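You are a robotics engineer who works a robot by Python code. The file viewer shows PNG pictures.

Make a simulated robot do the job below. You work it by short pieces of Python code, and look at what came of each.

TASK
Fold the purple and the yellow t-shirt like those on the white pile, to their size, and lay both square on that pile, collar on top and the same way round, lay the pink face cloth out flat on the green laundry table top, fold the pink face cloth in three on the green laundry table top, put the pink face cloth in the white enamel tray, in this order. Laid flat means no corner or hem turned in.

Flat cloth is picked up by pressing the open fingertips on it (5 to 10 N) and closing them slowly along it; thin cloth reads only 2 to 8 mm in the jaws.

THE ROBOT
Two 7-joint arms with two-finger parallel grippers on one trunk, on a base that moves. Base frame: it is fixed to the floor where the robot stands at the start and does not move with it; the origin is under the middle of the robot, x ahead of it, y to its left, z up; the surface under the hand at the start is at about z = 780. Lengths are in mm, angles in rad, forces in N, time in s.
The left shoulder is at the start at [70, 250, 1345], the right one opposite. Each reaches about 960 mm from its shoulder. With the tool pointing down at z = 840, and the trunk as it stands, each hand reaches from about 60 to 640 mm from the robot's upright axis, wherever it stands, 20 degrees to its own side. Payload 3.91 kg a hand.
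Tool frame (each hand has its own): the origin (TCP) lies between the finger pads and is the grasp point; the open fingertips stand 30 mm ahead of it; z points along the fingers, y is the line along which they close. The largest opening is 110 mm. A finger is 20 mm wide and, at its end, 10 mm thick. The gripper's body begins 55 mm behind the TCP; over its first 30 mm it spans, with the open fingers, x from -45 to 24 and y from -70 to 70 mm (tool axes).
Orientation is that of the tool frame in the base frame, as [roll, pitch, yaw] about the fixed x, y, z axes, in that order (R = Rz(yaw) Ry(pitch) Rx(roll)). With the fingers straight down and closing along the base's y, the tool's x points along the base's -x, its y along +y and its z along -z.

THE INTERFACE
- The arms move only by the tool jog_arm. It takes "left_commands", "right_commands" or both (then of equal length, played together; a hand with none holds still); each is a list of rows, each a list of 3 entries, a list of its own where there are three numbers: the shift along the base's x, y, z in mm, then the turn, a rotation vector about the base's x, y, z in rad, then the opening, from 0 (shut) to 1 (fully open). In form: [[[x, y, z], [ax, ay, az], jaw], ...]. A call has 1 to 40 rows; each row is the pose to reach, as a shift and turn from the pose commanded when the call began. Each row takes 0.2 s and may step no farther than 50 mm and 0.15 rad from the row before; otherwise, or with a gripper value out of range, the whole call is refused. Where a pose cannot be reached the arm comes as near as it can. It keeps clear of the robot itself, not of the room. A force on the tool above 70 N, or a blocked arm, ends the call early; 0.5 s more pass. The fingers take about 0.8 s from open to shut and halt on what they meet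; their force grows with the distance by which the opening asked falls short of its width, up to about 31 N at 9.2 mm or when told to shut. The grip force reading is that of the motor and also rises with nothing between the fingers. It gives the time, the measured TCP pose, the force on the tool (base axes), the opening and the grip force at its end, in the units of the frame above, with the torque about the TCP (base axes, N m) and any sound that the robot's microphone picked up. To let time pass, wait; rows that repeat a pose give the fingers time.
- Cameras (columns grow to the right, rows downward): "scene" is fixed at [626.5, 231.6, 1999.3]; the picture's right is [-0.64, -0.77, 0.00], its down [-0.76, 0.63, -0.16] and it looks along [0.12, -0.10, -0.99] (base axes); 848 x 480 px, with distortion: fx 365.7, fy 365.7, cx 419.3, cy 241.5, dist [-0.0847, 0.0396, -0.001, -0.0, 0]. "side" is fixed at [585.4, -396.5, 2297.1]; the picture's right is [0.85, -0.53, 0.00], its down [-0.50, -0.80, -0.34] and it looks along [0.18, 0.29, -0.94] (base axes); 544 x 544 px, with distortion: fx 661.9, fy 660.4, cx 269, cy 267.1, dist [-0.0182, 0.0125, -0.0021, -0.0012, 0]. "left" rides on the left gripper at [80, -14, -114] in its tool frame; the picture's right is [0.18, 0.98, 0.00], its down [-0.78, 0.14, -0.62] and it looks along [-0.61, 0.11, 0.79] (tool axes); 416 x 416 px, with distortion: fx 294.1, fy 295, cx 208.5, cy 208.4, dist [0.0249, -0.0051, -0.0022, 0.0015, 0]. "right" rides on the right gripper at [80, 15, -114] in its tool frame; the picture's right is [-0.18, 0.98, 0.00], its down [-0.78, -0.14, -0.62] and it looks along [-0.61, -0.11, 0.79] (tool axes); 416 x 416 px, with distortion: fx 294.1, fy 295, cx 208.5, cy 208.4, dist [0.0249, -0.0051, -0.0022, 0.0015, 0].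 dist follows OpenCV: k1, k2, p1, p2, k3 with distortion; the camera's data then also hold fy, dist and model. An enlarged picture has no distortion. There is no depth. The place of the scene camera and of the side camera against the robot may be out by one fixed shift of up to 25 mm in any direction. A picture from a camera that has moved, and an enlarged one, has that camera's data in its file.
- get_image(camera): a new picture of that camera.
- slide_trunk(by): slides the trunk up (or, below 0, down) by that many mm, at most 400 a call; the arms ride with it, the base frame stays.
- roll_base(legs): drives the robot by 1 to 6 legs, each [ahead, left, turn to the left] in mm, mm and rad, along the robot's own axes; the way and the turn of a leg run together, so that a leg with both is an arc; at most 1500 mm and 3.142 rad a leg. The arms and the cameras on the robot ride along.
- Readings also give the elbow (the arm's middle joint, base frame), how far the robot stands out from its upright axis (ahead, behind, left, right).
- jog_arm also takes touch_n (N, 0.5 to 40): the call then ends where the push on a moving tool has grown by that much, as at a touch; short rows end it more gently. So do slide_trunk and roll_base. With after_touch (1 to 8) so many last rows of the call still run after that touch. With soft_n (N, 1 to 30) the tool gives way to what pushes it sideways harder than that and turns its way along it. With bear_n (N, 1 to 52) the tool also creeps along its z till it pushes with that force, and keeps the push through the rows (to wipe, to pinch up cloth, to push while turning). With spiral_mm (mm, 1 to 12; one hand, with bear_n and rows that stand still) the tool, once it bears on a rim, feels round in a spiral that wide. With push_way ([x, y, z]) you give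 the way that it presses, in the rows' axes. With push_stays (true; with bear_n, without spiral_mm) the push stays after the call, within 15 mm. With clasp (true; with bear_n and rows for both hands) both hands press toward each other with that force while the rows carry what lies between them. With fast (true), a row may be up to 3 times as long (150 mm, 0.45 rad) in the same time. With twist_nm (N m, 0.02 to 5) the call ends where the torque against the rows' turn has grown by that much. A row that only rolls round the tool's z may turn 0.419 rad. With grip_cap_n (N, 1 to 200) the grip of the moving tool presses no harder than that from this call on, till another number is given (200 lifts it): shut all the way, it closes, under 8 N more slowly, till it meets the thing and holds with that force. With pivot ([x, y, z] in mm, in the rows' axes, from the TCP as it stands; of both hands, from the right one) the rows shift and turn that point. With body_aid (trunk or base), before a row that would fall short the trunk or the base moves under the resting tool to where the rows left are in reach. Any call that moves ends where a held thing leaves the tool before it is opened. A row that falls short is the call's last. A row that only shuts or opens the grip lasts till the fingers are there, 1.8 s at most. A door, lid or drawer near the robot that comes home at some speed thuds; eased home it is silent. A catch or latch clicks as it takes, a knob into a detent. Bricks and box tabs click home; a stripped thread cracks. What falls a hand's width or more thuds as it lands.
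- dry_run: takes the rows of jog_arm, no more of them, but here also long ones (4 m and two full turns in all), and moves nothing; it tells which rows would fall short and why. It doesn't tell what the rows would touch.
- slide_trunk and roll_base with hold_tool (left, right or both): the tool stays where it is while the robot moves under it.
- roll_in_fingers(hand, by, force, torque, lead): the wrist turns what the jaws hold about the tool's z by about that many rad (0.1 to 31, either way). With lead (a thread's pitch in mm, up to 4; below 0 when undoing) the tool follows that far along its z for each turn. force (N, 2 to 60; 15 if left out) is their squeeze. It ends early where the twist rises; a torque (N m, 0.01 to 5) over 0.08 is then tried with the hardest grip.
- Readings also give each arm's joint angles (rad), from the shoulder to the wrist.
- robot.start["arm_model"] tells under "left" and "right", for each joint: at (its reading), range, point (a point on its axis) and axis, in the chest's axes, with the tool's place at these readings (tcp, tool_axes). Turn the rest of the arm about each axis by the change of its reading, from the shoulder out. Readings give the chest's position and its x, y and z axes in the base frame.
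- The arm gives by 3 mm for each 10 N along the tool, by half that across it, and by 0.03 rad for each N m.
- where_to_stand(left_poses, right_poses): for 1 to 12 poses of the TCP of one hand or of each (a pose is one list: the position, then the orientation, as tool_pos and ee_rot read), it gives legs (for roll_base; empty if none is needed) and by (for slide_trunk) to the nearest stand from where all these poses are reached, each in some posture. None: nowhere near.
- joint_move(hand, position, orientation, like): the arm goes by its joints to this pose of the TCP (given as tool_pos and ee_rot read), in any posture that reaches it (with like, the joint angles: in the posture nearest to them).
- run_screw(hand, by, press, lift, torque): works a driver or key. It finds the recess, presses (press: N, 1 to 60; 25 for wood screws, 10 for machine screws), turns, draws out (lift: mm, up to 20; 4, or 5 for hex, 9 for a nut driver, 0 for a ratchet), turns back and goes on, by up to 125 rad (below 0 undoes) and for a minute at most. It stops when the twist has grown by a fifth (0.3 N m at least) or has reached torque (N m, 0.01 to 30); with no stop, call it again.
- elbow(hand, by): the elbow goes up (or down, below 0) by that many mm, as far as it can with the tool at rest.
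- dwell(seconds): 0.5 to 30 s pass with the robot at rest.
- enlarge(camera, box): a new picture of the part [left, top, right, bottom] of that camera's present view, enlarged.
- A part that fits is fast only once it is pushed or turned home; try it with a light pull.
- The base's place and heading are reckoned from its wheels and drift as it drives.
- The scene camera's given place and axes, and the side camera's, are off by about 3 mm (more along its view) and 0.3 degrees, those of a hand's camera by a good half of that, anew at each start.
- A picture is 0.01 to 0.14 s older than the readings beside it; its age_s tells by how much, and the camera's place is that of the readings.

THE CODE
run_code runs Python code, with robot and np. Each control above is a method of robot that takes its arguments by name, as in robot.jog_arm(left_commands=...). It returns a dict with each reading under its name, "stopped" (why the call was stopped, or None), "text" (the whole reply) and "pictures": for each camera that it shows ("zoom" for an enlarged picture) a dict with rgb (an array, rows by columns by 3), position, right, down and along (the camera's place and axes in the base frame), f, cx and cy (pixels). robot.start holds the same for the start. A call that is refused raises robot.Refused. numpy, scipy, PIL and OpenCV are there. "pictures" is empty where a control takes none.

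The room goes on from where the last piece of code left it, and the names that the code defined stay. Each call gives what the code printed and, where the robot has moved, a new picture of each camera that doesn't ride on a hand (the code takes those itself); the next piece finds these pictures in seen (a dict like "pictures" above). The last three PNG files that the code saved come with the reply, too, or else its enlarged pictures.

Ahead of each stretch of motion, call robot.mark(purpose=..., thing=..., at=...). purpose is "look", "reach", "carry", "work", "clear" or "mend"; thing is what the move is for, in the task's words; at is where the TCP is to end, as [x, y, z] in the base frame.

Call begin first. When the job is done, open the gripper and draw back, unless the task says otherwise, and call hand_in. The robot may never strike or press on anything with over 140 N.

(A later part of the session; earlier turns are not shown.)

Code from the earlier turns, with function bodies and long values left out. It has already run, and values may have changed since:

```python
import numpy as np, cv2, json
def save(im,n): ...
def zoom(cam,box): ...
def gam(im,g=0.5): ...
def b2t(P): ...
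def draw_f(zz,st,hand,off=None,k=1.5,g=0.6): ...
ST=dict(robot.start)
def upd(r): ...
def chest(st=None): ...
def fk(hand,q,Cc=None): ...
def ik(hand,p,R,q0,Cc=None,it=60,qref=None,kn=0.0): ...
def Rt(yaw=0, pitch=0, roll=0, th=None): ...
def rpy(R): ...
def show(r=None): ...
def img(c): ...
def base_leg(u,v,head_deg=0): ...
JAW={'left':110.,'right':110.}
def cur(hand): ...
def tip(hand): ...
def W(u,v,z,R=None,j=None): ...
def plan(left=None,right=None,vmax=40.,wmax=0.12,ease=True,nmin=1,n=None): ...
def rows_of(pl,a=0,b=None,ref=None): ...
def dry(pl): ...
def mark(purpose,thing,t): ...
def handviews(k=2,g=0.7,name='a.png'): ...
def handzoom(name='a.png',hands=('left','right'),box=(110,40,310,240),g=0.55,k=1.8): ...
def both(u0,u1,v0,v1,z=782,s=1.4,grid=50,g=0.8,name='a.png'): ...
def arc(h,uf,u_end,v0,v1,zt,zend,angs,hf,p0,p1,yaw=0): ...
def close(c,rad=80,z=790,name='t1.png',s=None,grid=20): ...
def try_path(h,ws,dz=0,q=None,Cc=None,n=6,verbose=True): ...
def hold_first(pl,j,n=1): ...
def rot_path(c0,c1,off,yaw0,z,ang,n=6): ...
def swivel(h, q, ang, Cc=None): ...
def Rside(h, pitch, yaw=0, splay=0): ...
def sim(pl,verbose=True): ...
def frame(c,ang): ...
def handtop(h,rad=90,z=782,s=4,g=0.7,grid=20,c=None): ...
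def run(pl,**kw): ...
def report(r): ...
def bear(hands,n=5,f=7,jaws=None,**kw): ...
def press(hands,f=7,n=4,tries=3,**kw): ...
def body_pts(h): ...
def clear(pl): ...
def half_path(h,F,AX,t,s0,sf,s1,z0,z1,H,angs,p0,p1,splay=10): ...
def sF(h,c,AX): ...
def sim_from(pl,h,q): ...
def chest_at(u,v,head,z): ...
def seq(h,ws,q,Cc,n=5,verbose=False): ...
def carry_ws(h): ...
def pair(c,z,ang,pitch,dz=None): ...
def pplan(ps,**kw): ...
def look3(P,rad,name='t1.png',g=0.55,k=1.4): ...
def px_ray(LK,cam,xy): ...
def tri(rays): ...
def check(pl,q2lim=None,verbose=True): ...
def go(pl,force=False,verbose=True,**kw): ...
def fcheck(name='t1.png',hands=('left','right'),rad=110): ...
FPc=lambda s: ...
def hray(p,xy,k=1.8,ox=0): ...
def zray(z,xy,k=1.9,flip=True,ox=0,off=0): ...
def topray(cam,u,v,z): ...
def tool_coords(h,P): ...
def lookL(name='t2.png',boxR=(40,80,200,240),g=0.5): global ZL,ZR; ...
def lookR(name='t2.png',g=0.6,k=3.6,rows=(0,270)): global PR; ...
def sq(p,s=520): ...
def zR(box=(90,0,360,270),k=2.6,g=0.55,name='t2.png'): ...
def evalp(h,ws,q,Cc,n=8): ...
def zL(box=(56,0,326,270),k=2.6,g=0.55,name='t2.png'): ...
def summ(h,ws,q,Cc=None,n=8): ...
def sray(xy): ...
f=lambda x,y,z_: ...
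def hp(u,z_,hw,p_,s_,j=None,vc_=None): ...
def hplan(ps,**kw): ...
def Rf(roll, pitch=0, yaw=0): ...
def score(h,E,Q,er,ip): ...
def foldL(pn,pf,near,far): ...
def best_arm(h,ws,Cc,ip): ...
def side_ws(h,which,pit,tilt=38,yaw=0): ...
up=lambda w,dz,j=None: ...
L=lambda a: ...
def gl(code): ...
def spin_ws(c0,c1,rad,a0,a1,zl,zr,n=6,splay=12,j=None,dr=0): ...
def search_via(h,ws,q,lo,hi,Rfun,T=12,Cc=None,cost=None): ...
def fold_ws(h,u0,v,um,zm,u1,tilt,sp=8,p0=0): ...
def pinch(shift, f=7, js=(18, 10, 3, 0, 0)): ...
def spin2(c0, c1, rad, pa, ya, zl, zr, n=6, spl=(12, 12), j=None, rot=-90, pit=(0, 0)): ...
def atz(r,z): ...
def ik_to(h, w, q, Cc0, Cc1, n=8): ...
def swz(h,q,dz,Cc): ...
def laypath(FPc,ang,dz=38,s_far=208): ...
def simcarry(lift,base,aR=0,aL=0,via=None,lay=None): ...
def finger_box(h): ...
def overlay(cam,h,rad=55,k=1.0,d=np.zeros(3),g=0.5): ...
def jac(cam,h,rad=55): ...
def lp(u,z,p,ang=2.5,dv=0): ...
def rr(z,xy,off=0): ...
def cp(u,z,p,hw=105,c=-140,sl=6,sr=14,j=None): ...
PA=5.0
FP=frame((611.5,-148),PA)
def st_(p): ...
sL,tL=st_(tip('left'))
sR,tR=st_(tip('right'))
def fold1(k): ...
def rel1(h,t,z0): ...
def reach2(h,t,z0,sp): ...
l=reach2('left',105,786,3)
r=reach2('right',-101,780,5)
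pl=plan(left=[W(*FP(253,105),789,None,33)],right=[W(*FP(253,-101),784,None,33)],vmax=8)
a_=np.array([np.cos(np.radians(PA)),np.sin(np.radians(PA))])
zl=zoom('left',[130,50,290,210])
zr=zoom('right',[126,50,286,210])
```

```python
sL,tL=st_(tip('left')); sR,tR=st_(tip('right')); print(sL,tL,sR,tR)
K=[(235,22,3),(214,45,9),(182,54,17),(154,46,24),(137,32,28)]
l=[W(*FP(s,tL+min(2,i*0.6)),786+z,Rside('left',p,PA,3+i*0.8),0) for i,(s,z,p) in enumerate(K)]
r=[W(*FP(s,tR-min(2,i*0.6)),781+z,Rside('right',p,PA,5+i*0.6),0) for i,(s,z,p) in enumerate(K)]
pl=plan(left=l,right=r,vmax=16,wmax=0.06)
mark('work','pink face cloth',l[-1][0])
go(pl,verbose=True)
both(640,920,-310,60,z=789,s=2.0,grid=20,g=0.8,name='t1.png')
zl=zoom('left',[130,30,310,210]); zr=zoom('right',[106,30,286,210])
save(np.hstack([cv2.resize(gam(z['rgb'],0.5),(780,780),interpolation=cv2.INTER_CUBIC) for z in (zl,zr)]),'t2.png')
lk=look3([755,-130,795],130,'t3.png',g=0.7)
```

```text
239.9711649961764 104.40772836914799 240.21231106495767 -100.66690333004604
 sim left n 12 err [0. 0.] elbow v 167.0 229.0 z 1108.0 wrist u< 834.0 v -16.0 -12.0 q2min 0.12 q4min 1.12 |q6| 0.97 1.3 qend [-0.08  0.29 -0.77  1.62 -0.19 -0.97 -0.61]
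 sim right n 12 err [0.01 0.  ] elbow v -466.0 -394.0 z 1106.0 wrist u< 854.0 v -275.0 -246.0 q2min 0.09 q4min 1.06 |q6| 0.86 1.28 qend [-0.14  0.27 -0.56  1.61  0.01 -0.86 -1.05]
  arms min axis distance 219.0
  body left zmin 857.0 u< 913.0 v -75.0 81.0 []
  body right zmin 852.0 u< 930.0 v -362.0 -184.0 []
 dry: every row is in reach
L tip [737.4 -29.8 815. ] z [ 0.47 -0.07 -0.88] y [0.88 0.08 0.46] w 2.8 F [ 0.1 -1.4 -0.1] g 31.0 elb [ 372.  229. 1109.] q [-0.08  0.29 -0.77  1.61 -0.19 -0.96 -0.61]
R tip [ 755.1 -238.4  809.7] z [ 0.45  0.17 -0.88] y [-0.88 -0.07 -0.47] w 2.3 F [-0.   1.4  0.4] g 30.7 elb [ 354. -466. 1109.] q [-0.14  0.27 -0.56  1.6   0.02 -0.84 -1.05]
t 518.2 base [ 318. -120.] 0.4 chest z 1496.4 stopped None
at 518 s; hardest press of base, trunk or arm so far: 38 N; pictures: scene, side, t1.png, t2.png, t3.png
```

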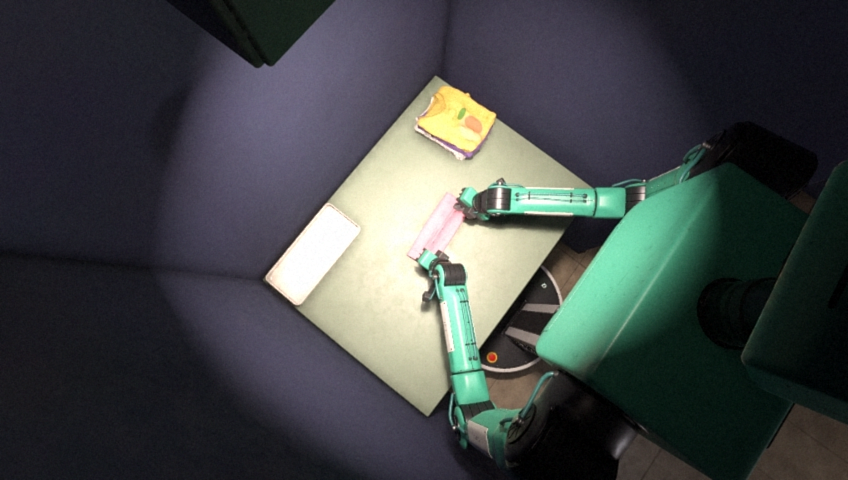

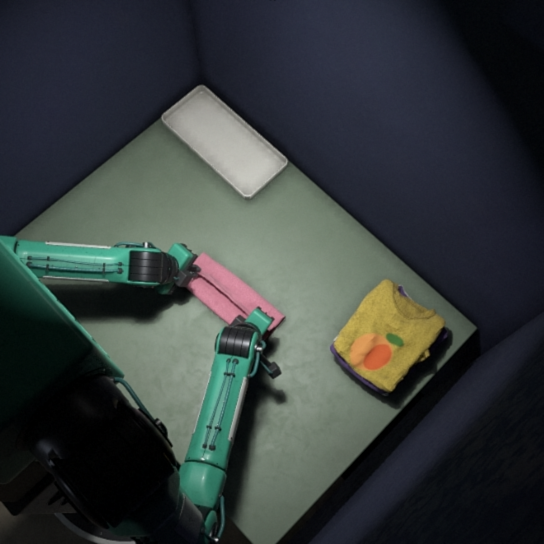

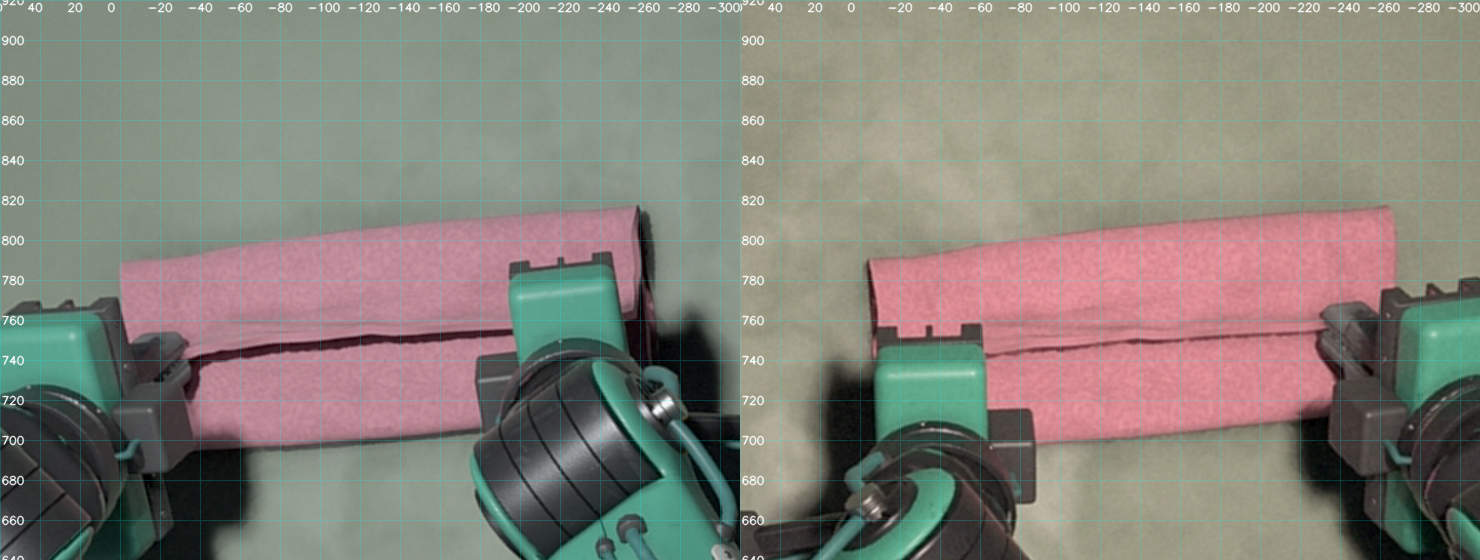

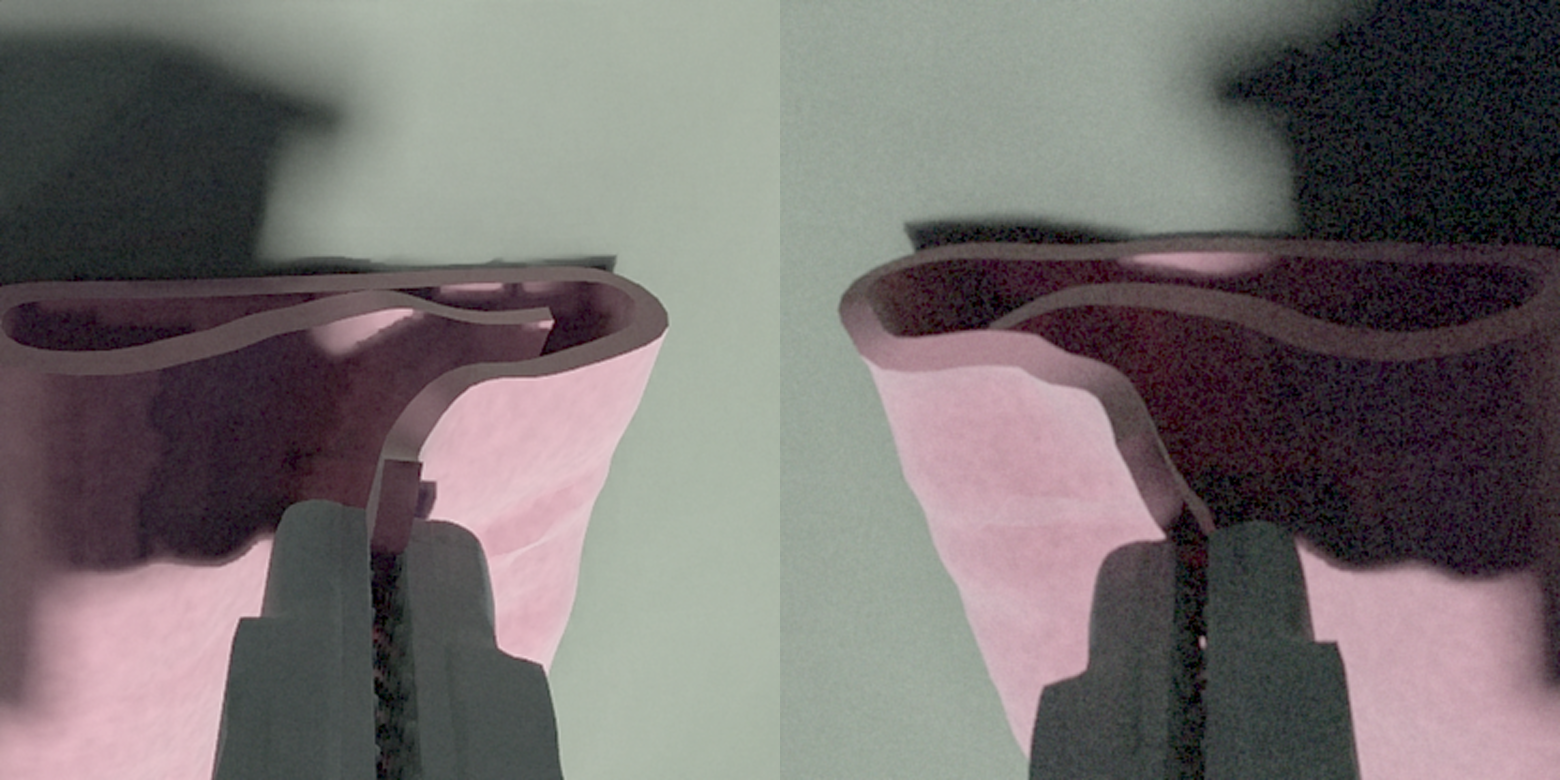

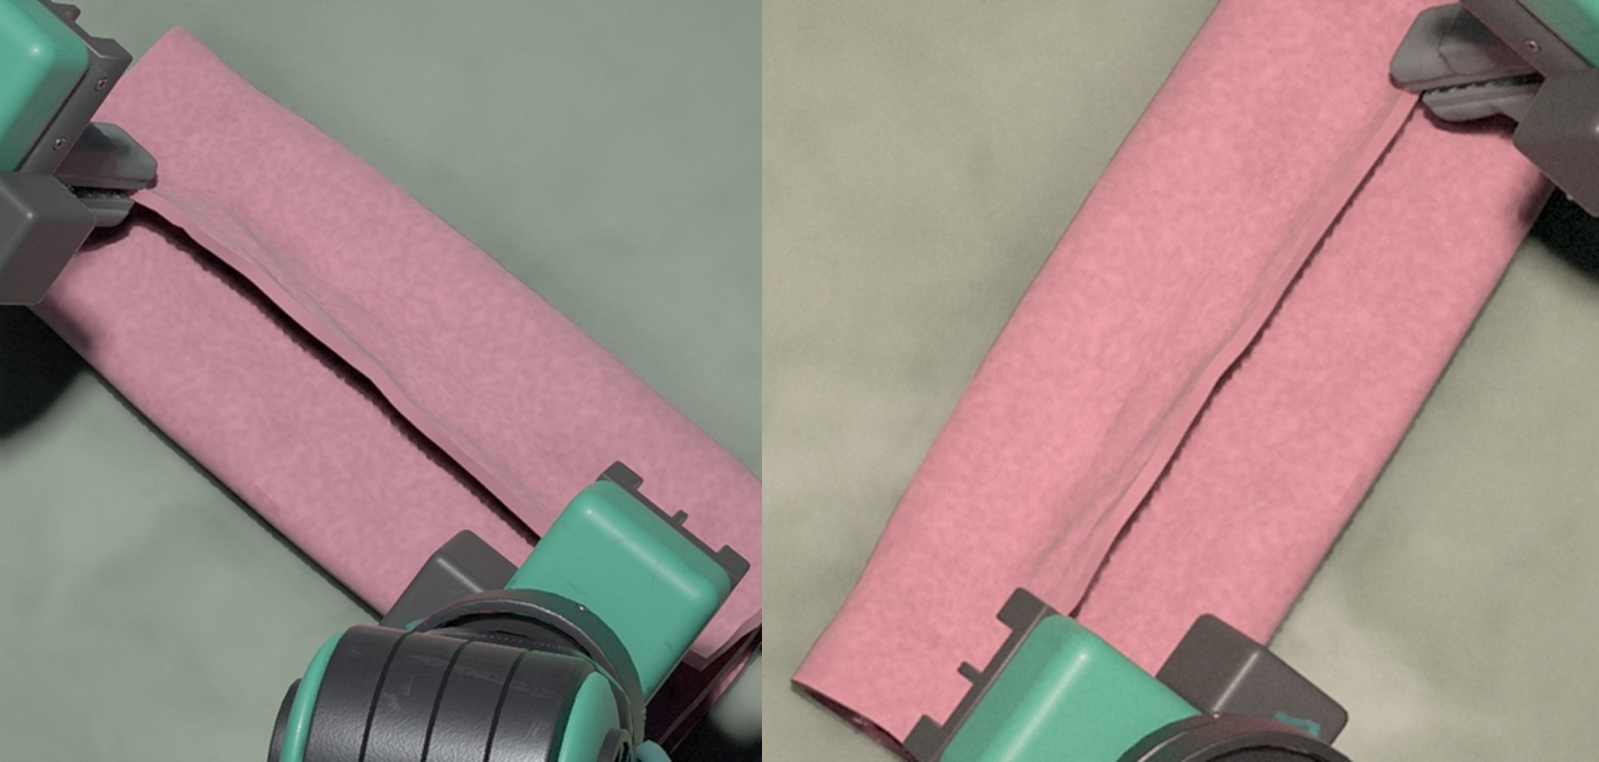

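```python
l=[W(*FP(120,tL+2),786+28,Rside('left',34,PA,6),0),W(*FP(106,tL+2.5),786+22,Rside('left',38,PA,6),0)]
r=[W(*FP(118,tR-2),781+28,Rside('right',34,PA,7),0),W(*FP(103,tR-2.5),781+22,Rside('right',38,PA,7),0)]
pl=plan(left=l,right=r,vmax=10,wmax=0.06)
mark('work','pink face cloth',l[-1][0])
go(pl,verbose=True)
both(640,860,-310,60,z=789,s=2.0,grid=20,g=0.8,name='t1.png')
zl=zoom('left',[150,30,350,230]); zr=zoom('right',[66,30,266,230])
save(np.hstack([cv2.resize(gam(z['rgb'],0.5),(780,780),interpolation=cv2.INTER_CUBIC) for z in (zl,zr)]),'t2.png')
lk=look3([745,-130,795],130,'t3.png',g=0.7)
```

```text
sim left n 5 err [0. 0.] elbow v 221.0 229.0 z 1109.0 wrist u< 622.0 v -21.0 -16.0 q2min 0.27 q4min 1.59 |q6| 0.81 0.94 qend [-0.2   0.27 -0.76  1.59 -0.54 -0.81 -0.43]
 sim right n 5 err [0. 0.] elbow v -466.0 -458.0 z 1111.0 wrist u< 643.0 v -281.0 -277.0 q2min 0.24 q4min 1.6 |q6| 0.6 0.82 qend [-0.29  0.24 -0.52  1.6  -0.23 -0.6  -0.96]
  arms min axis distance 233.0
  body left zmin 830.0 u< 754.0 v -78.0 76.0 []
  body right zmin 824.0 u< 775.0 v -366.0 -204.0 []
 dry: every row is in reach
L tip [707.9 -32.  808.2] z [ 0.62 -0.05 -0.78] y [0.78 0.07 0.62] w 2.8 F [-0.1 -1.5  0.1] g 31.1 elb [ 321.  221. 1112.] q [-0.2   0.26 -0.76  1.59 -0.54 -0.8  -0.43]
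R tip [ 723.3 -242.1  802.8] z [ 0.6   0.18 -0.78] y [-0.78 -0.07 -0.62] w 2.3 F [0.1 1.6 0.5] g 30.7 elb [ 298. -458. 1117.] q [-0.29  0.25 -0.52  1.6  -0.23 -0.6  -0.96]
t 519.8 base [ 318. -120.] 0.4 chest z 1496.3 stopped None
at 520 s; hardest press of base, trunk or arm so far: 38 N; pictures: scene, side, t1.png, t2.png, t3.png
```

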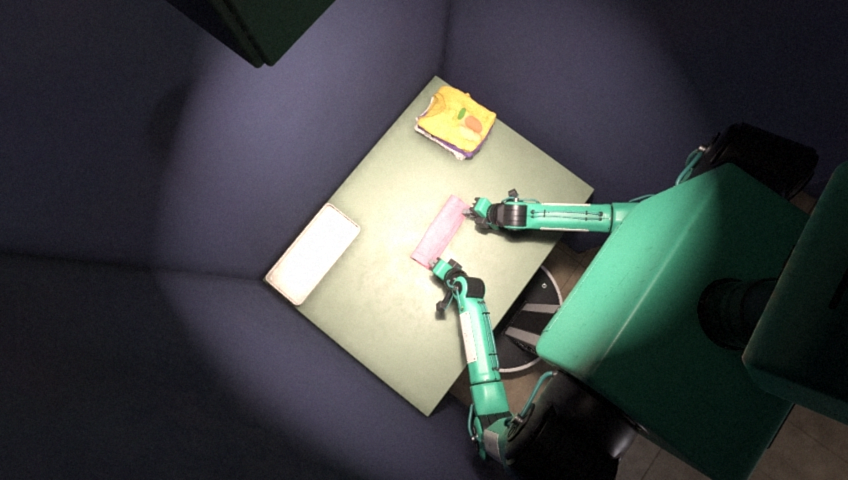

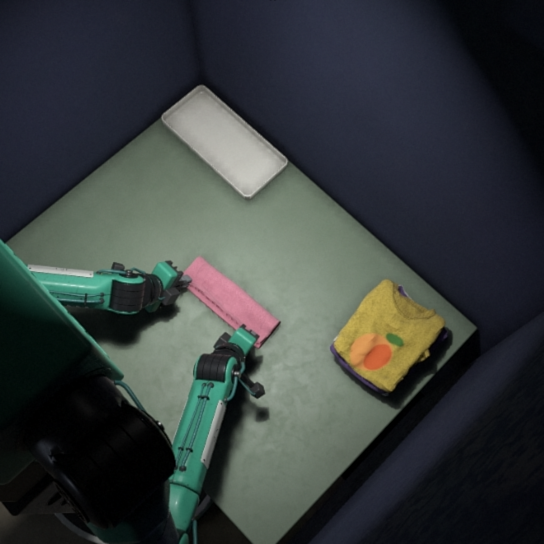

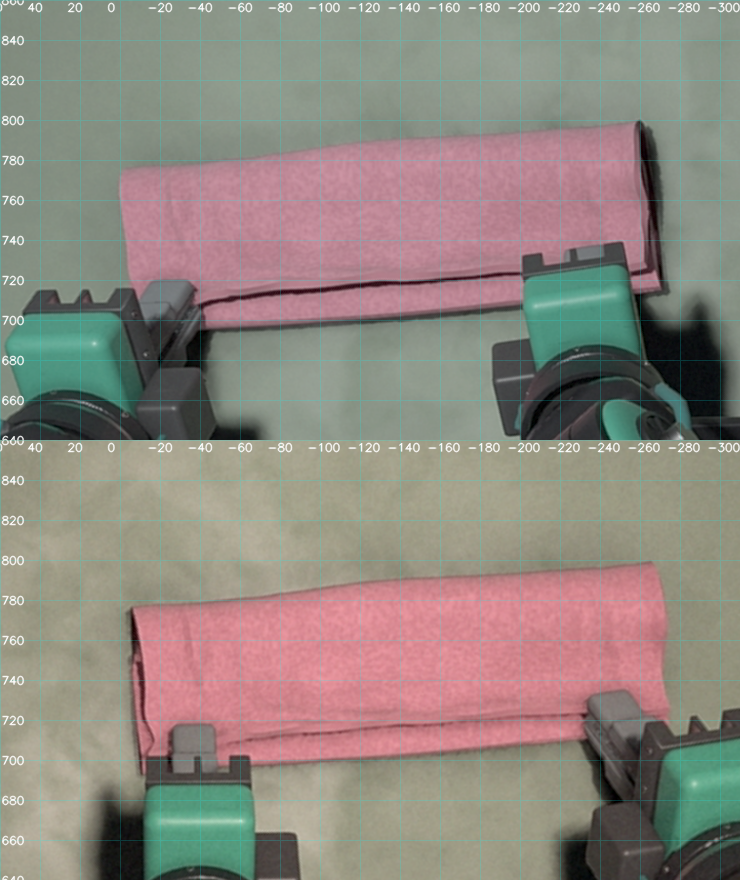

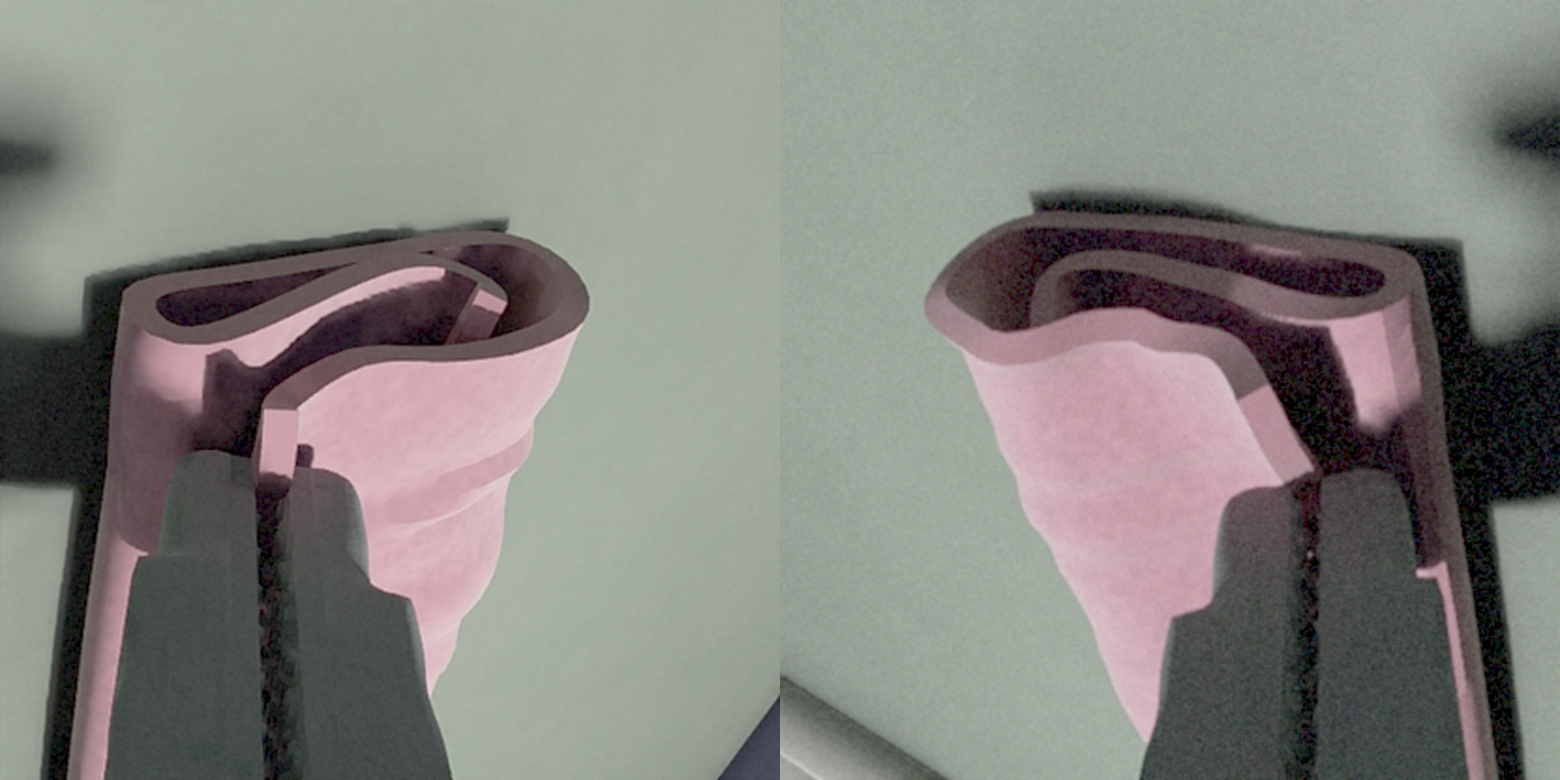

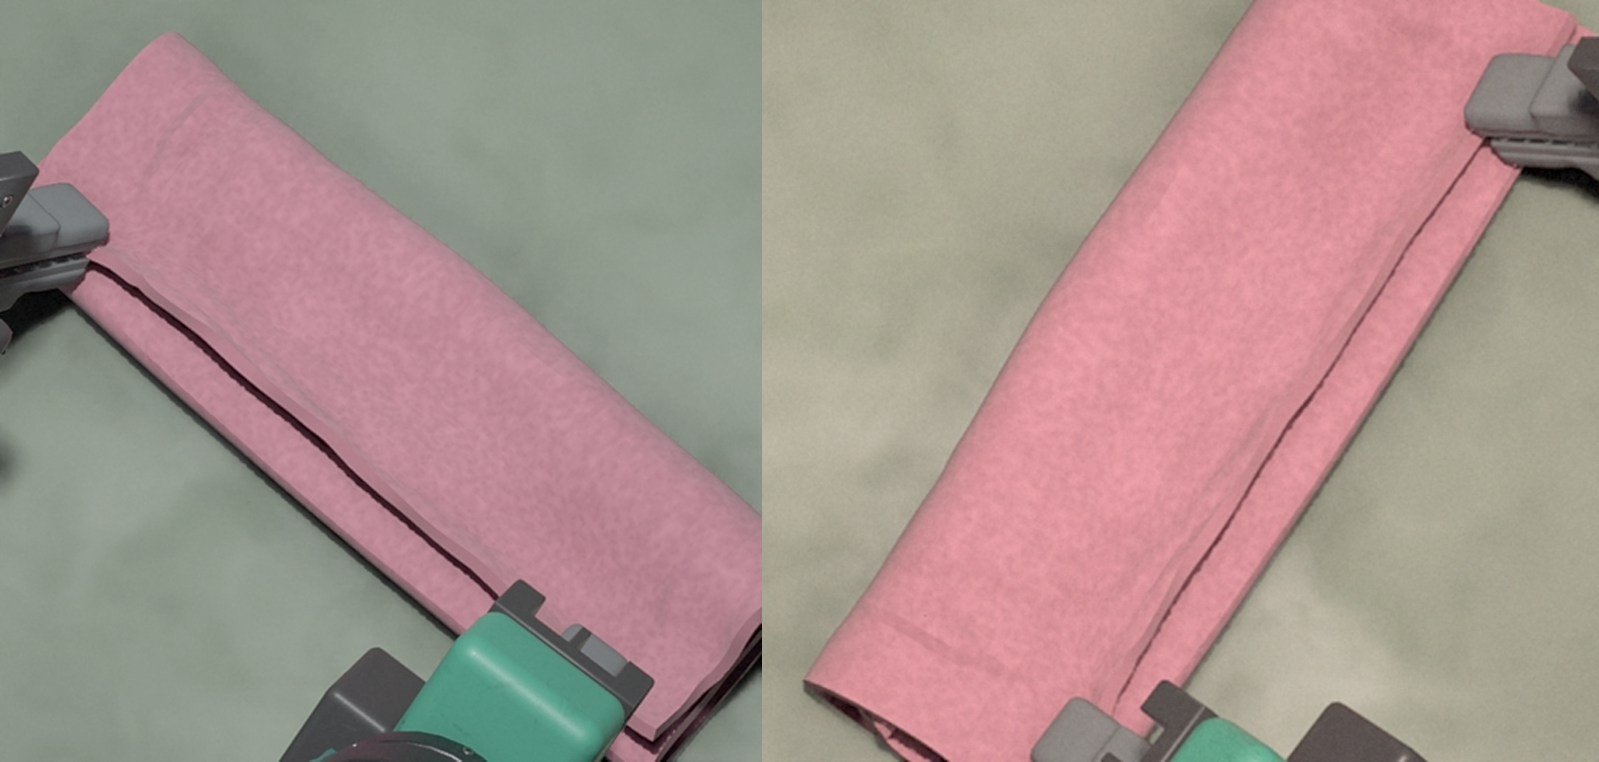

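```python
both(900,1160,-20,400,z=805,s=2.0,grid=20,g=1.3,name='t1.png')
lk=look3([1040,197,795],200,'t3.png',g=1.4)
```

```text
at 520 s; hardest press of base, trunk or arm so far: 38 N; pictures: t1.png, t3.png
```

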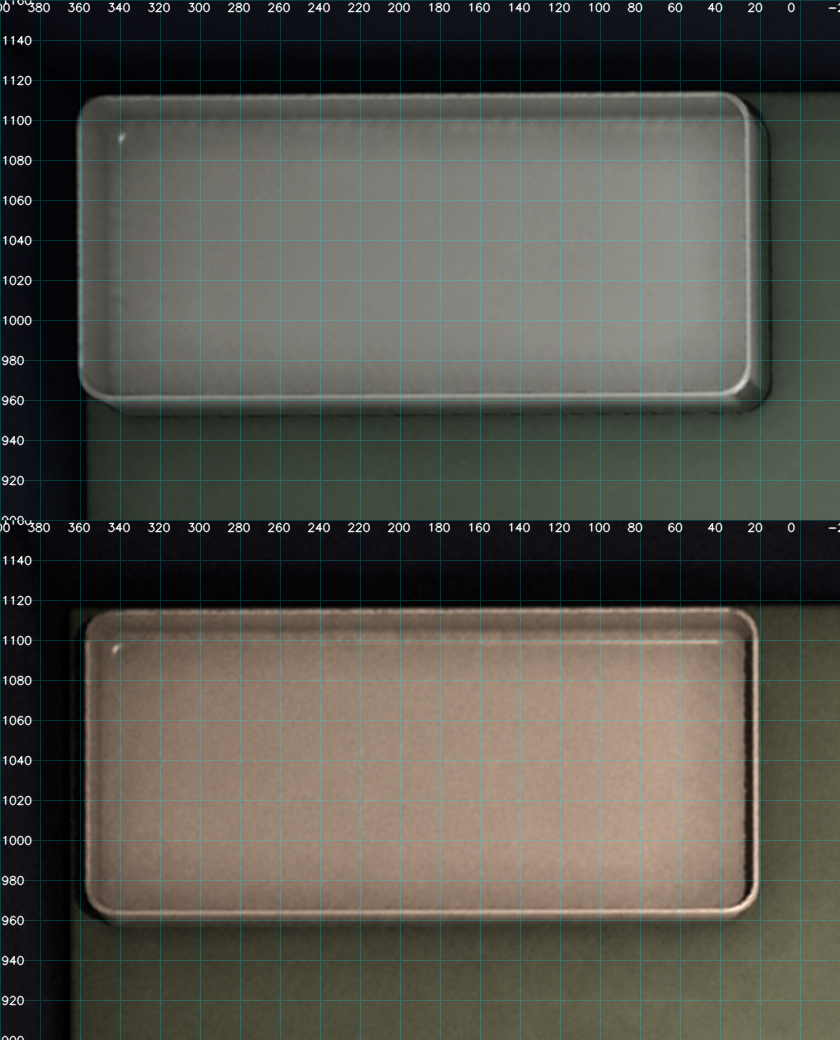

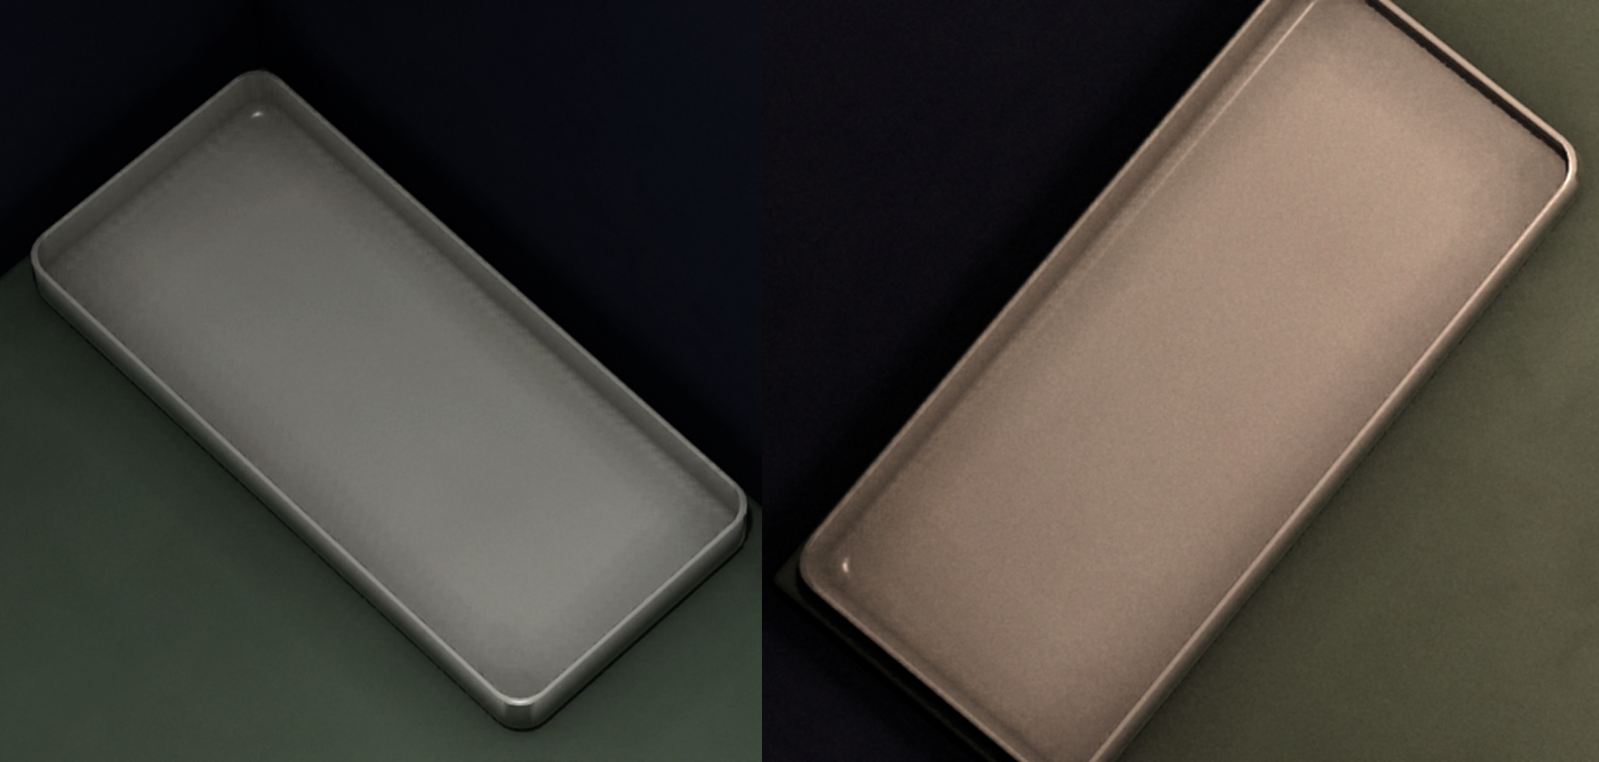

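```python
def pr(u,z,p,c=186,hw=55,sl=0,sr=20,j=None,yaw=0):
    Fx=frame((u,c),yaw)
    return dict(left=W(*Fx(0,hw),z+3,Rside('left',p,yaw,sl),j),right=W(*Fx(0,-hw),z-2,Rside('right',p,yaw,sr),j))
q0={h:np.array(ST[h+'_joint angles']) for h in ('left','right')}
print('shoulder now',b2t(fk('left',q0['left'],chest())[2][1]).round(),b2t(fk('right',q0['right'],chest())[2][1]).round())
import itertools
def trial(base,cz,sl,sr,verbose=False,pf=15,pt=35):
    C0=chest(); C1=chest_at(*base,cz); out={}
    for h in ('left','right'):
        ws=[pr(1000,930,pt,sl=sl,sr=sr)[h],pr(1055,865,pt,sl=sl,sr=sr)[h],pr(1003,800,pf,sl=sl,sr=sr)[h]]
        E,Q,er=evalp(h,ws[:1],q0[h],C1,10); E,Q,er=evalp(h,ws[1:],Q[-1],C1,3)
        out[h]=(round(er,1),E[:,3,1].max().round(),E[:,5,1].max().round(),np.abs(Q[:,5]).min().round(2),np.abs(Q[:,5]).max().round(2),Q[:,1].min().round(2),Q[:,3].min().round(2))
    return out
for base in [(385,-125,36),(385,-80,25),(385,-60,15),(385,-60,30),(385,-100,45),(385,-30,20)]:
    for cz in (1496,1420,1350):
        o=trial(base,cz,0,20); print(base,cz,{h:[float(x) for x in o[h]] for h in o})
print(ST['text'][-900:] if 'text' in ST else '')
```

```text
shoulder now [ 384.  130. 1497.] [ 388. -370. 1497.]
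(385, -125, 36) 1496 {'left': [69.2, 250.0, 241.0, 0.32, 0.68, -0.38, 0.05], 'right': [0.0, -193.0, 56.0, 0.73, 0.88, -0.0, 0.94]}
(385, -125, 36) 1420 {'left': [12.9, 273.0, 241.0, 0.69, 0.9, -0.25, 0.32], 'right': [0.0, -206.0, 56.0, 0.95, 1.09, 0.01, 1.23]}
(385, -125, 36) 1350 {'left': [0.0, 285.0, 241.0, 0.91, 1.11, -0.16, 0.63], 'right': [0.0, -205.0, 56.0, 1.13, 1.27, -0.0, 1.42]}
(385, -80, 25) 1496 {'left': [38.0, 316.0, 241.0, 0.59, 0.79, -0.27, 0.05], 'right': [0.0, -174.0, 56.0, 0.7, 0.86, -0.06, 0.85]}
(385, -80, 25) 1420 {'left': [0.0, 332.0, 241.0, 0.84, 1.04, 0.0, 0.75], 'right': [0.0, -187.0, 56.0, 0.92, 1.06, -0.05, 1.15]}
(385, -80, 25) 1350 {'left': [0.0, 341.0, 241.0, 1.02, 1.25, 0.07, 1.0], 'right': [0.0, -186.0, 56.0, 1.1, 1.26, -0.06, 1.35]}
(385, -60, 15) 1496 {'left': [0.0, 358.0, 241.0, 0.69, 0.88, 0.11, 0.68], 'right': [0.0, -153.0, 56.0, 0.64, 0.82, -0.18, 0.66]}
(385, -60, 15) 1420 {'left': [0.0, 372.0, 241.0, 0.91, 1.12, 0.21, 1.02], 'right': [0.0, -171.0, 56.0, 0.87, 1.03, -0.15, 1.01]}
(385, -60, 15) 1350 {'left': [0.0, 380.0, 241.0, 1.08, 1.31, 0.25, 1.22], 'right': [0.0, -171.0, 56.0, 1.06, 1.23, -0.16, 1.23]}
(385, -60, 30) 1496 {'left': [31.0, 307.0, 241.0, 0.53, 0.78, -0.24, 0.29], 'right': [0.0, -181.0, 56.0, 0.73, 0.88, 0.04, 1.01]}
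(385, -60, 30) 1420 {'left': [0.0, 324.0, 241.0, 0.81, 1.0, -0.15, 0.59], 'right': [0.0, -193.0, 56.0, 0.94, 1.09, 0.05, 1.28]}
(385, -60, 30) 1350 {'left': [0.0, 332.0, 241.0, 1.0, 1.22, -0.07, 0.88], 'right': [0.0, -191.0, 56.0, 1.13, 1.28, 0.04, 1.47]}
(385, -100, 45) 1496 {'left': [134.9, 244.0, 263.0, 0.42, 0.69, -0.35, 0.3], 'right': [0.0, -205.0, 56.0, 0.77, 0.91, 0.12, 1.16]}
(385, -100, 45) 1420 {'left': [128.3, 250.0, 333.0, 0.49, 0.84, -0.38, 0.05], 'right': [0.0, -217.0, 56.0, 0.98, 1.11, 0.14, 1.41]}
(385, -100, 45) 1350 {'left': [96.3, 264.0, 314.0, 0.82, 1.03, -0.38, 0.17], 'right': [0.0, -215.0, 56.0, 1.16, 1.3, 0.15, 1.6]}
(385, -30, 20) 1496 {'left': [0.0, 353.0, 241.0, 0.68, 0.86, -0.07, 0.5], 'right': [0.0, -161.0, 56.0, 0.7, 0.85, -0.04, 0.89]}
(385, -30, 20) 1420 {'left': [0.0, 367.0, 241.0, 0.9, 1.11, 0.05, 0.91], 'right': [0.0, -174.0, 56.0, 0.91, 1.08, -0.02, 1.18]}
(385, -30, 20) 1350 {'left': [0.0, 373.0, 241.0, 1.08, 1.31, 0.1, 1.13], 'right': [0.0, -173.0, 56.0, 1.1, 1.27, -0.03, 1.38]}
.01]
left_width: 2.8
left_finger_force: 31.1
left_joint angles: [-0.204, 0.265, -0.761, 1.593, -0.539, -0.805, -0.433]
left_elbow: [268.0, 282.9, 1111.8]
right_tool_pos: [741.5, -94.6, 826.3]
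right_ee_rot: [-2.475, 0.094, -1.194]
right_wrist_force: [-0.2, 1.6, 0.5]
right_torque: [-0.03, 0.13, -0.02]
right_width: 2.3
right_finger_force: 30.7
right_joint angles: [-0.286, 0.246, -0.518, 1.602, -0.23, -0.599, -0.962]
right_elbow: [386.9, -386.0, 1117.0]
left joints allow a turn about the tool's z of: [4.014, -1.571]
right joints allow a turn about the tool's z of: [1.396, -3.84]
trunk travel left (down, up): [-932.0, 8.0]
robot x, y, heading: [336.0, -50.8, 0.218]
stands out: [410.0, 290.0, 420.0, 410.0]
chest position: [339.2, -51.2, 1496.3]
chest axes: [[0.9764, 0.2161, -0.0012], [-0.2161, 0.9764, 0.0], [0.0012, 0.0002, 1.0]]
hardest press of base, trunk or arm so far: 38 N
stops so far: 1
at 520 s; hardest press of base, trunk or arm so far: 38 N; pictures: none, as the robot has not moved
```

```python
def trial2(base,cz,sl,sr,sw=0,c=180,hw=53,pf=15,pt=35):
    C1=chest_at(*base,cz); out={}
    for h in ('left','right'):
        ws=[pr(960,930,pt,c,hw,sl,sr)[h],pr(1055,865,pt,c,hw,sl,sr)[h],pr(1003,800,pf,c,hw,sl,sr)[h]]
        q=q0[h].copy()
        if h=='left' and sw: q=swivel(h,q,sw,C1)
        E0,Q0,er0=evalp(h,ws[:1],q,C1,8); E,Q,er=evalp(h,ws[1:],Q0[-1],C1,3)
        out[h]=[float(x) for x in (round(er,1),E0[:,3,1].max().round(),E[:,3,1].max().round(),E[:,3,2].min().round(),np.abs(Q[:,5]).min().round(2),np.abs(Q[:,5]).max().round(2),Q[:,1].min().round(2),Q[:,3].min().round(2))]
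    return out
for base in [(385,-180,15),(385,-180,25),(385,-150,15),(385,-150,25),(385,-125,20),(385,-125,30),(370,-180,5),(385,-200,10)]:
    for cz in (1400,1330):
        o=trial2(base,cz,-8,25); print(base,cz,o)
```

```text
(385, -180, 15) 1400 {'left': [0.0, 322.0, 305.0, 1092.0, 0.93, 1.15, 0.32, 1.02], 'right': [0.0, -238.0, -210.0, 1052.0, 0.75, 0.95, -0.34, 0.68]}
(385, -180, 15) 1330 {'left': [0.0, 330.0, 315.0, 1032.0, 1.1, 1.33, 0.37, 1.22], 'right': [0.0, -228.0, -213.0, 987.0, 0.94, 1.12, -0.34, 0.95]}
(385, -180, 25) 1400 {'left': [0.0, 289.0, 273.0, 1090.0, 0.87, 1.08, 0.08, 0.76], 'right': [0.0, -247.0, -222.0, 1031.0, 0.83, 1.01, -0.19, 0.95]}
(385, -180, 25) 1330 {'left': [0.0, 296.0, 282.0, 1030.0, 1.05, 1.28, 0.14, 1.0], 'right': [0.0, -234.0, -221.0, 967.0, 1.02, 1.18, -0.2, 1.17]}
(385, -150, 15) 1400 {'left': [0.0, 334.0, 318.0, 1082.0, 0.96, 1.18, 0.28, 1.05], 'right': [0.0, -232.0, -206.0, 1040.0, 0.79, 0.98, -0.28, 0.82]}
(385, -150, 15) 1330 {'left': [0.0, 341.0, 327.0, 1022.0, 1.13, 1.36, 0.32, 1.24], 'right': [0.0, -221.0, -206.0, 976.0, 0.98, 1.15, -0.29, 1.06]}
(385, -150, 25) 1400 {'left': [0.0, 301.0, 286.0, 1082.0, 0.9, 1.11, 0.05, 0.8], 'right': [0.0, -242.0, -218.0, 1022.0, 0.86, 1.03, -0.13, 1.05]}
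(385, -150, 25) 1330 {'left': [0.0, 308.0, 295.0, 1021.0, 1.08, 1.3, 0.11, 1.03], 'right': [0.0, -229.0, -215.0, 958.0, 1.05, 1.21, -0.15, 1.25]}
(385, -125, 20) 1400 {'left': [0.0, 327.0, 312.0, 1073.0, 0.96, 1.17, 0.14, 0.95], 'right': [0.0, -233.0, -209.0, 1023.0, 0.85, 1.02, -0.15, 1.03]}
(385, -125, 20) 1330 {'left': [0.0, 333.0, 320.0, 1013.0, 1.14, 1.36, 0.18, 1.15], 'right': [0.0, -220.0, -206.0, 959.0, 1.04, 1.2, -0.17, 1.23]}
(385, -125, 30) 1400 {'left': [0.0, 295.0, 280.0, 1080.0, 0.88, 1.09, -0.1, 0.66], 'right': [0.0, -245.0, -221.0, 1011.0, 0.9, 1.06, -0.03, 1.21]}
(385, -125, 30) 1330 {'left': [0.0, 301.0, 289.0, 1019.0, 1.06, 1.28, -0.04, 0.92], 'right': [0.0, -230.0, -216.0, 945.0, 1.09, 1.24, -0.04, 1.4]}
(370, -180, 5) 1400 {'left': [0.0, 351.0, 333.0, 1101.0, 0.94, 1.16, 0.51, 1.15], 'right': [140.5, -247.0, -234.0, 1083.0, 0.57, 0.86, -0.38, 0.07]}
(370, -180, 5) 1330 {'left': [0.0, 361.0, 344.0, 1042.0, 1.1, 1.33, 0.56, 1.33], 'right': [28.7, -245.0, -237.0, 1016.0, 0.81, 1.04, -0.38, 0.57]}
(385, -200, 10) 1400 {'left': [0.0, 331.0, 313.0, 1101.0, 0.92, 1.14, 0.45, 1.1], 'right': [58.3, -250.0, -228.0, 1073.0, 0.65, 0.89, -0.38, 0.29]}
(385, -200, 10) 1330 {'left': [0.0, 340.0, 323.0, 1041.0, 1.09, 1.31, 0.51, 1.29], 'right': [10.8, -247.0, -235.0, 1007.0, 0.87, 1.07, -0.38, 0.72]}
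at 520 s; hardest press of base, trunk or arm so far: 38 N; pictures: none, as the robot has not moved
```

```python
def gp(s,z,p,hw=55,sl=-2,sr=18,j=None,tc=0):
    return dict(left=W(*FP(s,tc+hw+5),786+z,Rside('left',p,PA,sl),j),right=W(*FP(s,tc-hw-2),781+z,Rside('right',p,PA,sr),j))
def full(base,cz,sl,sr,c=182,hw=55,pf=14,pt=32,verbose=True):
    C0=chest(); q={h:np.array(ST[h+'_joint angles']) for h in ('left','right')}
    Cl=chest_at(318,-120,0.4,cz); C1=chest_at(*base,cz); res={}
    for h in q:
        q[h]=evalp(h,[gp(95,60,15,hw,sl,sr)[h]],q[h],C0,6)[1][-1]
        q[h]=ik_to(h,None,q[h],C0,Cl)
        E,Q,er=evalp(h,[gp(105,0,10,hw,sl,sr)[h]],q[h],Cl,4); g=(E[-1,3,1].round(),Q[-1,1].round(2),Q[-1,5].round(2))
        E,Q,er=evalp(h,[gp(150,135,pt,hw,sl,sr)[h]],Q[-1],Cl,4)
        tp=b2t(fk(h,Q[-1],C1)[0])
        ws=[pr(950,925,pt,c-45,hw,sl,sr,yaw=8)[h],pr(1050,875,pt,c,hw,sl,sr)[h],pr(1003,800,pf,c,hw,sl,sr)[h]]
        E,Q,er=evalp(h,ws,Q[-1],C1,5)
        print('  ',h[0],'grasp',g,'tcp after drive',tp.round(),'err',round(er,1),'elb v',E[:,3,1].min().round(),E[:,3,1].max().round(),E[-1,3].round(),'wr v',E[:,5,1].max().round(),'q2',Q[:,1].min().round(2),'q4',Q[:,3].min().round(2),'q6',np.abs(Q[:,5]).min().round(2),np.abs(Q[:,5]).max().round(2))
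for base,cz in [((385,-170,27),1410),((385,-170,27),1440),((385,-185,25),1410),((385,-160,30),1400),((375,-170,27),1390)]:
    print(base,cz); full(base,cz,-4,18)
```

```text
(385, -170, 27) 1410
   l grasp (np.float64(145.0), np.float64(0.06), np.float64(-1.53)) tcp after drive [744.  56. 946.] err 0.0 elb v 143.0 225.0 [ 599.  197. 1134.] wr v 222.0 q2 -0.03 q4 0.62 q6 0.93 1.53
   r grasp (np.float64(-485.0), np.float64(0.33), np.float64(-1.21)) tcp after drive [810. -49. 940.] err 0.0 elb v -449.0 -216.0 [ 714. -216. 1070.] wr v 59.0 q2 -0.12 q4 0.94 q6 1.01 1.23
(385, -170, 27) 1440
   l grasp (np.float64(144.0), np.float64(0.06), np.float64(-1.45)) tcp after drive [744.  56. 946.] err 0.0 elb v 142.0 223.0 [ 619.  182. 1179.] wr v 222.0 q2 -0.08 q4 0.41 q6 0.84 1.45
   r grasp (np.float64(-479.0), np.float64(0.31), np.float64(-1.13)) tcp after drive [810. -49. 940.] err 0.0 elb v -450.0 -207.0 [ 717. -207. 1105.] wr v 59.0 q2 -0.14 q4 0.81 q6 0.92 1.15
(385, -185, 25) 1410
   l grasp (np.float64(145.0), np.float64(0.06), np.float64(-1.53)) tcp after drive [752.  28. 946.] err 0.0 elb v 132.0 222.0 [ 598.  195. 1129.] wr v 222.0 q2 0.04 q4 0.67 q6 0.93 1.53
   r grasp (np.float64(-485.0), np.float64(0.33), np.float64(-1.21)) tcp after drive [814. -79. 940.] err 0.0 elb v -467.0 -215.0 [ 717. -215. 1085.] wr v 59.0 q2 -0.18 q4 0.82 q6 0.98 1.22
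(385, -160, 30) 1400
   l grasp (np.float64(145.0), np.float64(0.06), np.float64(-1.56)) tcp after drive [732.  84. 946.] err 0.0 elb v 148.0 222.0 [ 600.  195. 1134.] wr v 222.0 q2 -0.1 q4 0.57 q6 0.94 1.56
   r grasp (np.float64(-486.0), np.float64(0.33), np.float64(-1.23)) tcp after drive [803. -17. 940.] err 0.0 elb v -432.0 -221.0 [ 715. -221. 1047.] wr v 59.0 q2 -0.05 q4 1.07 q6 1.06 1.26
(375, -170, 27) 1390
   l grasp (np.float64(145.0), np.float64(0.06), np.float64(-1.59)) tcp after drive [734.  56. 946.] err 0.0 elb v 143.0 222.0 [ 595.  197. 1119.] wr v 222.0 q2 -0.03 q4 0.64 q6 0.97 1.58
   r grasp (np.float64(-488.0), np.float64(0.34), np.float64(-1.25)) tcp after drive [800. -49. 940.] err 0.0 elb v -447.0 -218.0 [ 712. -218. 1053.] wr v 59.0 q2 -0.11 q4 0.97 q6 1.05 1.27
at 520 s; hardest press of base, trunk or arm so far: 38 N; pictures: none, as the robot has not moved
```

```python
for base,cz in [((385,-60,15),1496),((385,-80,18),1496),((385,-50,18),1496),((385,-70,14),1496),((385,-40,12),1496),((385,-80,18),1450)]:
    print(base,cz); full(base,cz,-2,18,c=182)
```

```text
(385, -60, 15) 1496
   l grasp (np.float64(146.0), np.float64(0.06), np.float64(-1.28)) tcp after drive [783.  87. 946.] err 0.0 elb v 256.0 310.0 [ 620.  273. 1179.] wr v 229.0 q2 0.05 q4 0.67 q6 0.82 1.3
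   r grasp (np.float64(-465.0), np.float64(0.28), np.float64(-0.99)) tcp after drive [825. -30. 940.] err 0.0 elb v -381.0 -155.0 [ 696. -155. 1162.] wr v 59.0 q2 -0.17 q4 0.65 q6 0.76 0.99
(385, -80, 18) 1496
   l grasp (np.float64(146.0), np.float64(0.06), np.float64(-1.28)) tcp after drive [774.  88. 946.] err 0.0 elb v 236.0 293.0 [ 625.  250. 1193.] wr v 229.0 q2 0.0 q4 0.54 q6 0.79 1.3
   r grasp (np.float64(-465.0), np.float64(0.28), np.float64(-0.99)) tcp after drive [823. -27. 940.] err 0.0 elb v -392.0 -162.0 [ 702. -162. 1161.] wr v 59.0 q2 -0.16 q4 0.65 q6 0.77 0.99
(385, -50, 18) 1496
   l grasp (np.float64(146.0), np.float64(0.06), np.float64(-1.28)) tcp after drive [774. 118. 946.] err 0.0 elb v 262.0 306.0 [ 624.  265. 1190.] wr v 229.0 q2 -0.03 q4 0.56 q6 0.81 1.3
   r grasp (np.float64(-465.0), np.float64(0.28), np.float64(-0.99)) tcp after drive [823.   3. 940.] err 0.0 elb v -368.0 -161.0 [ 692. -161. 1146.] wr v 59.0 q2 -0.09 q4 0.77 q6 0.79 0.99
(385, -70, 14) 1496
   l grasp (np.float64(146.0), np.float64(0.06), np.float64(-1.28)) tcp after drive [785.  70. 946.] err 0.0 elb v 248.0 309.0 [ 618.  272. 1177.] wr v 229.0 q2 0.09 q4 0.69 q6 0.82 1.3
   r grasp (np.float64(-465.0), np.float64(0.28), np.float64(-0.99)) tcp after drive [826. -48. 940.] err 0.0 elb v -391.0 -152.0 [ 701. -152. 1173.] wr v 59.0 q2 -0.21 q4 0.56 q6 0.74 0.99
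(385, -40, 12) 1496
   l grasp (np.float64(146.0), np.float64(0.06), np.float64(-1.28)) tcp after drive [790.  86. 946.] err 0.0 elb v 275.0 326.0 [ 618.  294. 1168.] wr v 229.0 q2 0.1 q4 0.76 q6 0.85 1.31
   r grasp (np.float64(-465.0), np.float64(0.28), np.float64(-0.99)) tcp after drive [826. -33. 940.] err 0.0 elb v -369.0 -147.0 [ 691. -147. 1163.] wr v 59.0 q2 -0.17 q4 0.64 q6 0.75 0.98
(385, -80, 18) 1450
   l grasp (np.float64(152.0), np.float64(0.08), np.float64(-1.4)) tcp after drive [774.  88. 946.] err 0.0 elb v 238.0 297.0 [ 601.  272. 1134.] wr v 229.0 q2 0.07 q4 0.81 q6 0.93 1.42
   r grasp (np.float64(-477.0), np.float64(0.31), np.float64(-1.11)) tcp after drive [823. -27. 940.] err 0.0 elb v -397.0 -182.0 [ 690. -182. 1102.] wr v 59.0 q2 -0.12 q4 0.89 q6 0.9 1.11
at 520 s; hardest press of base, trunk or arm so far: 38 N; pictures: none, as the robot has not moved
```

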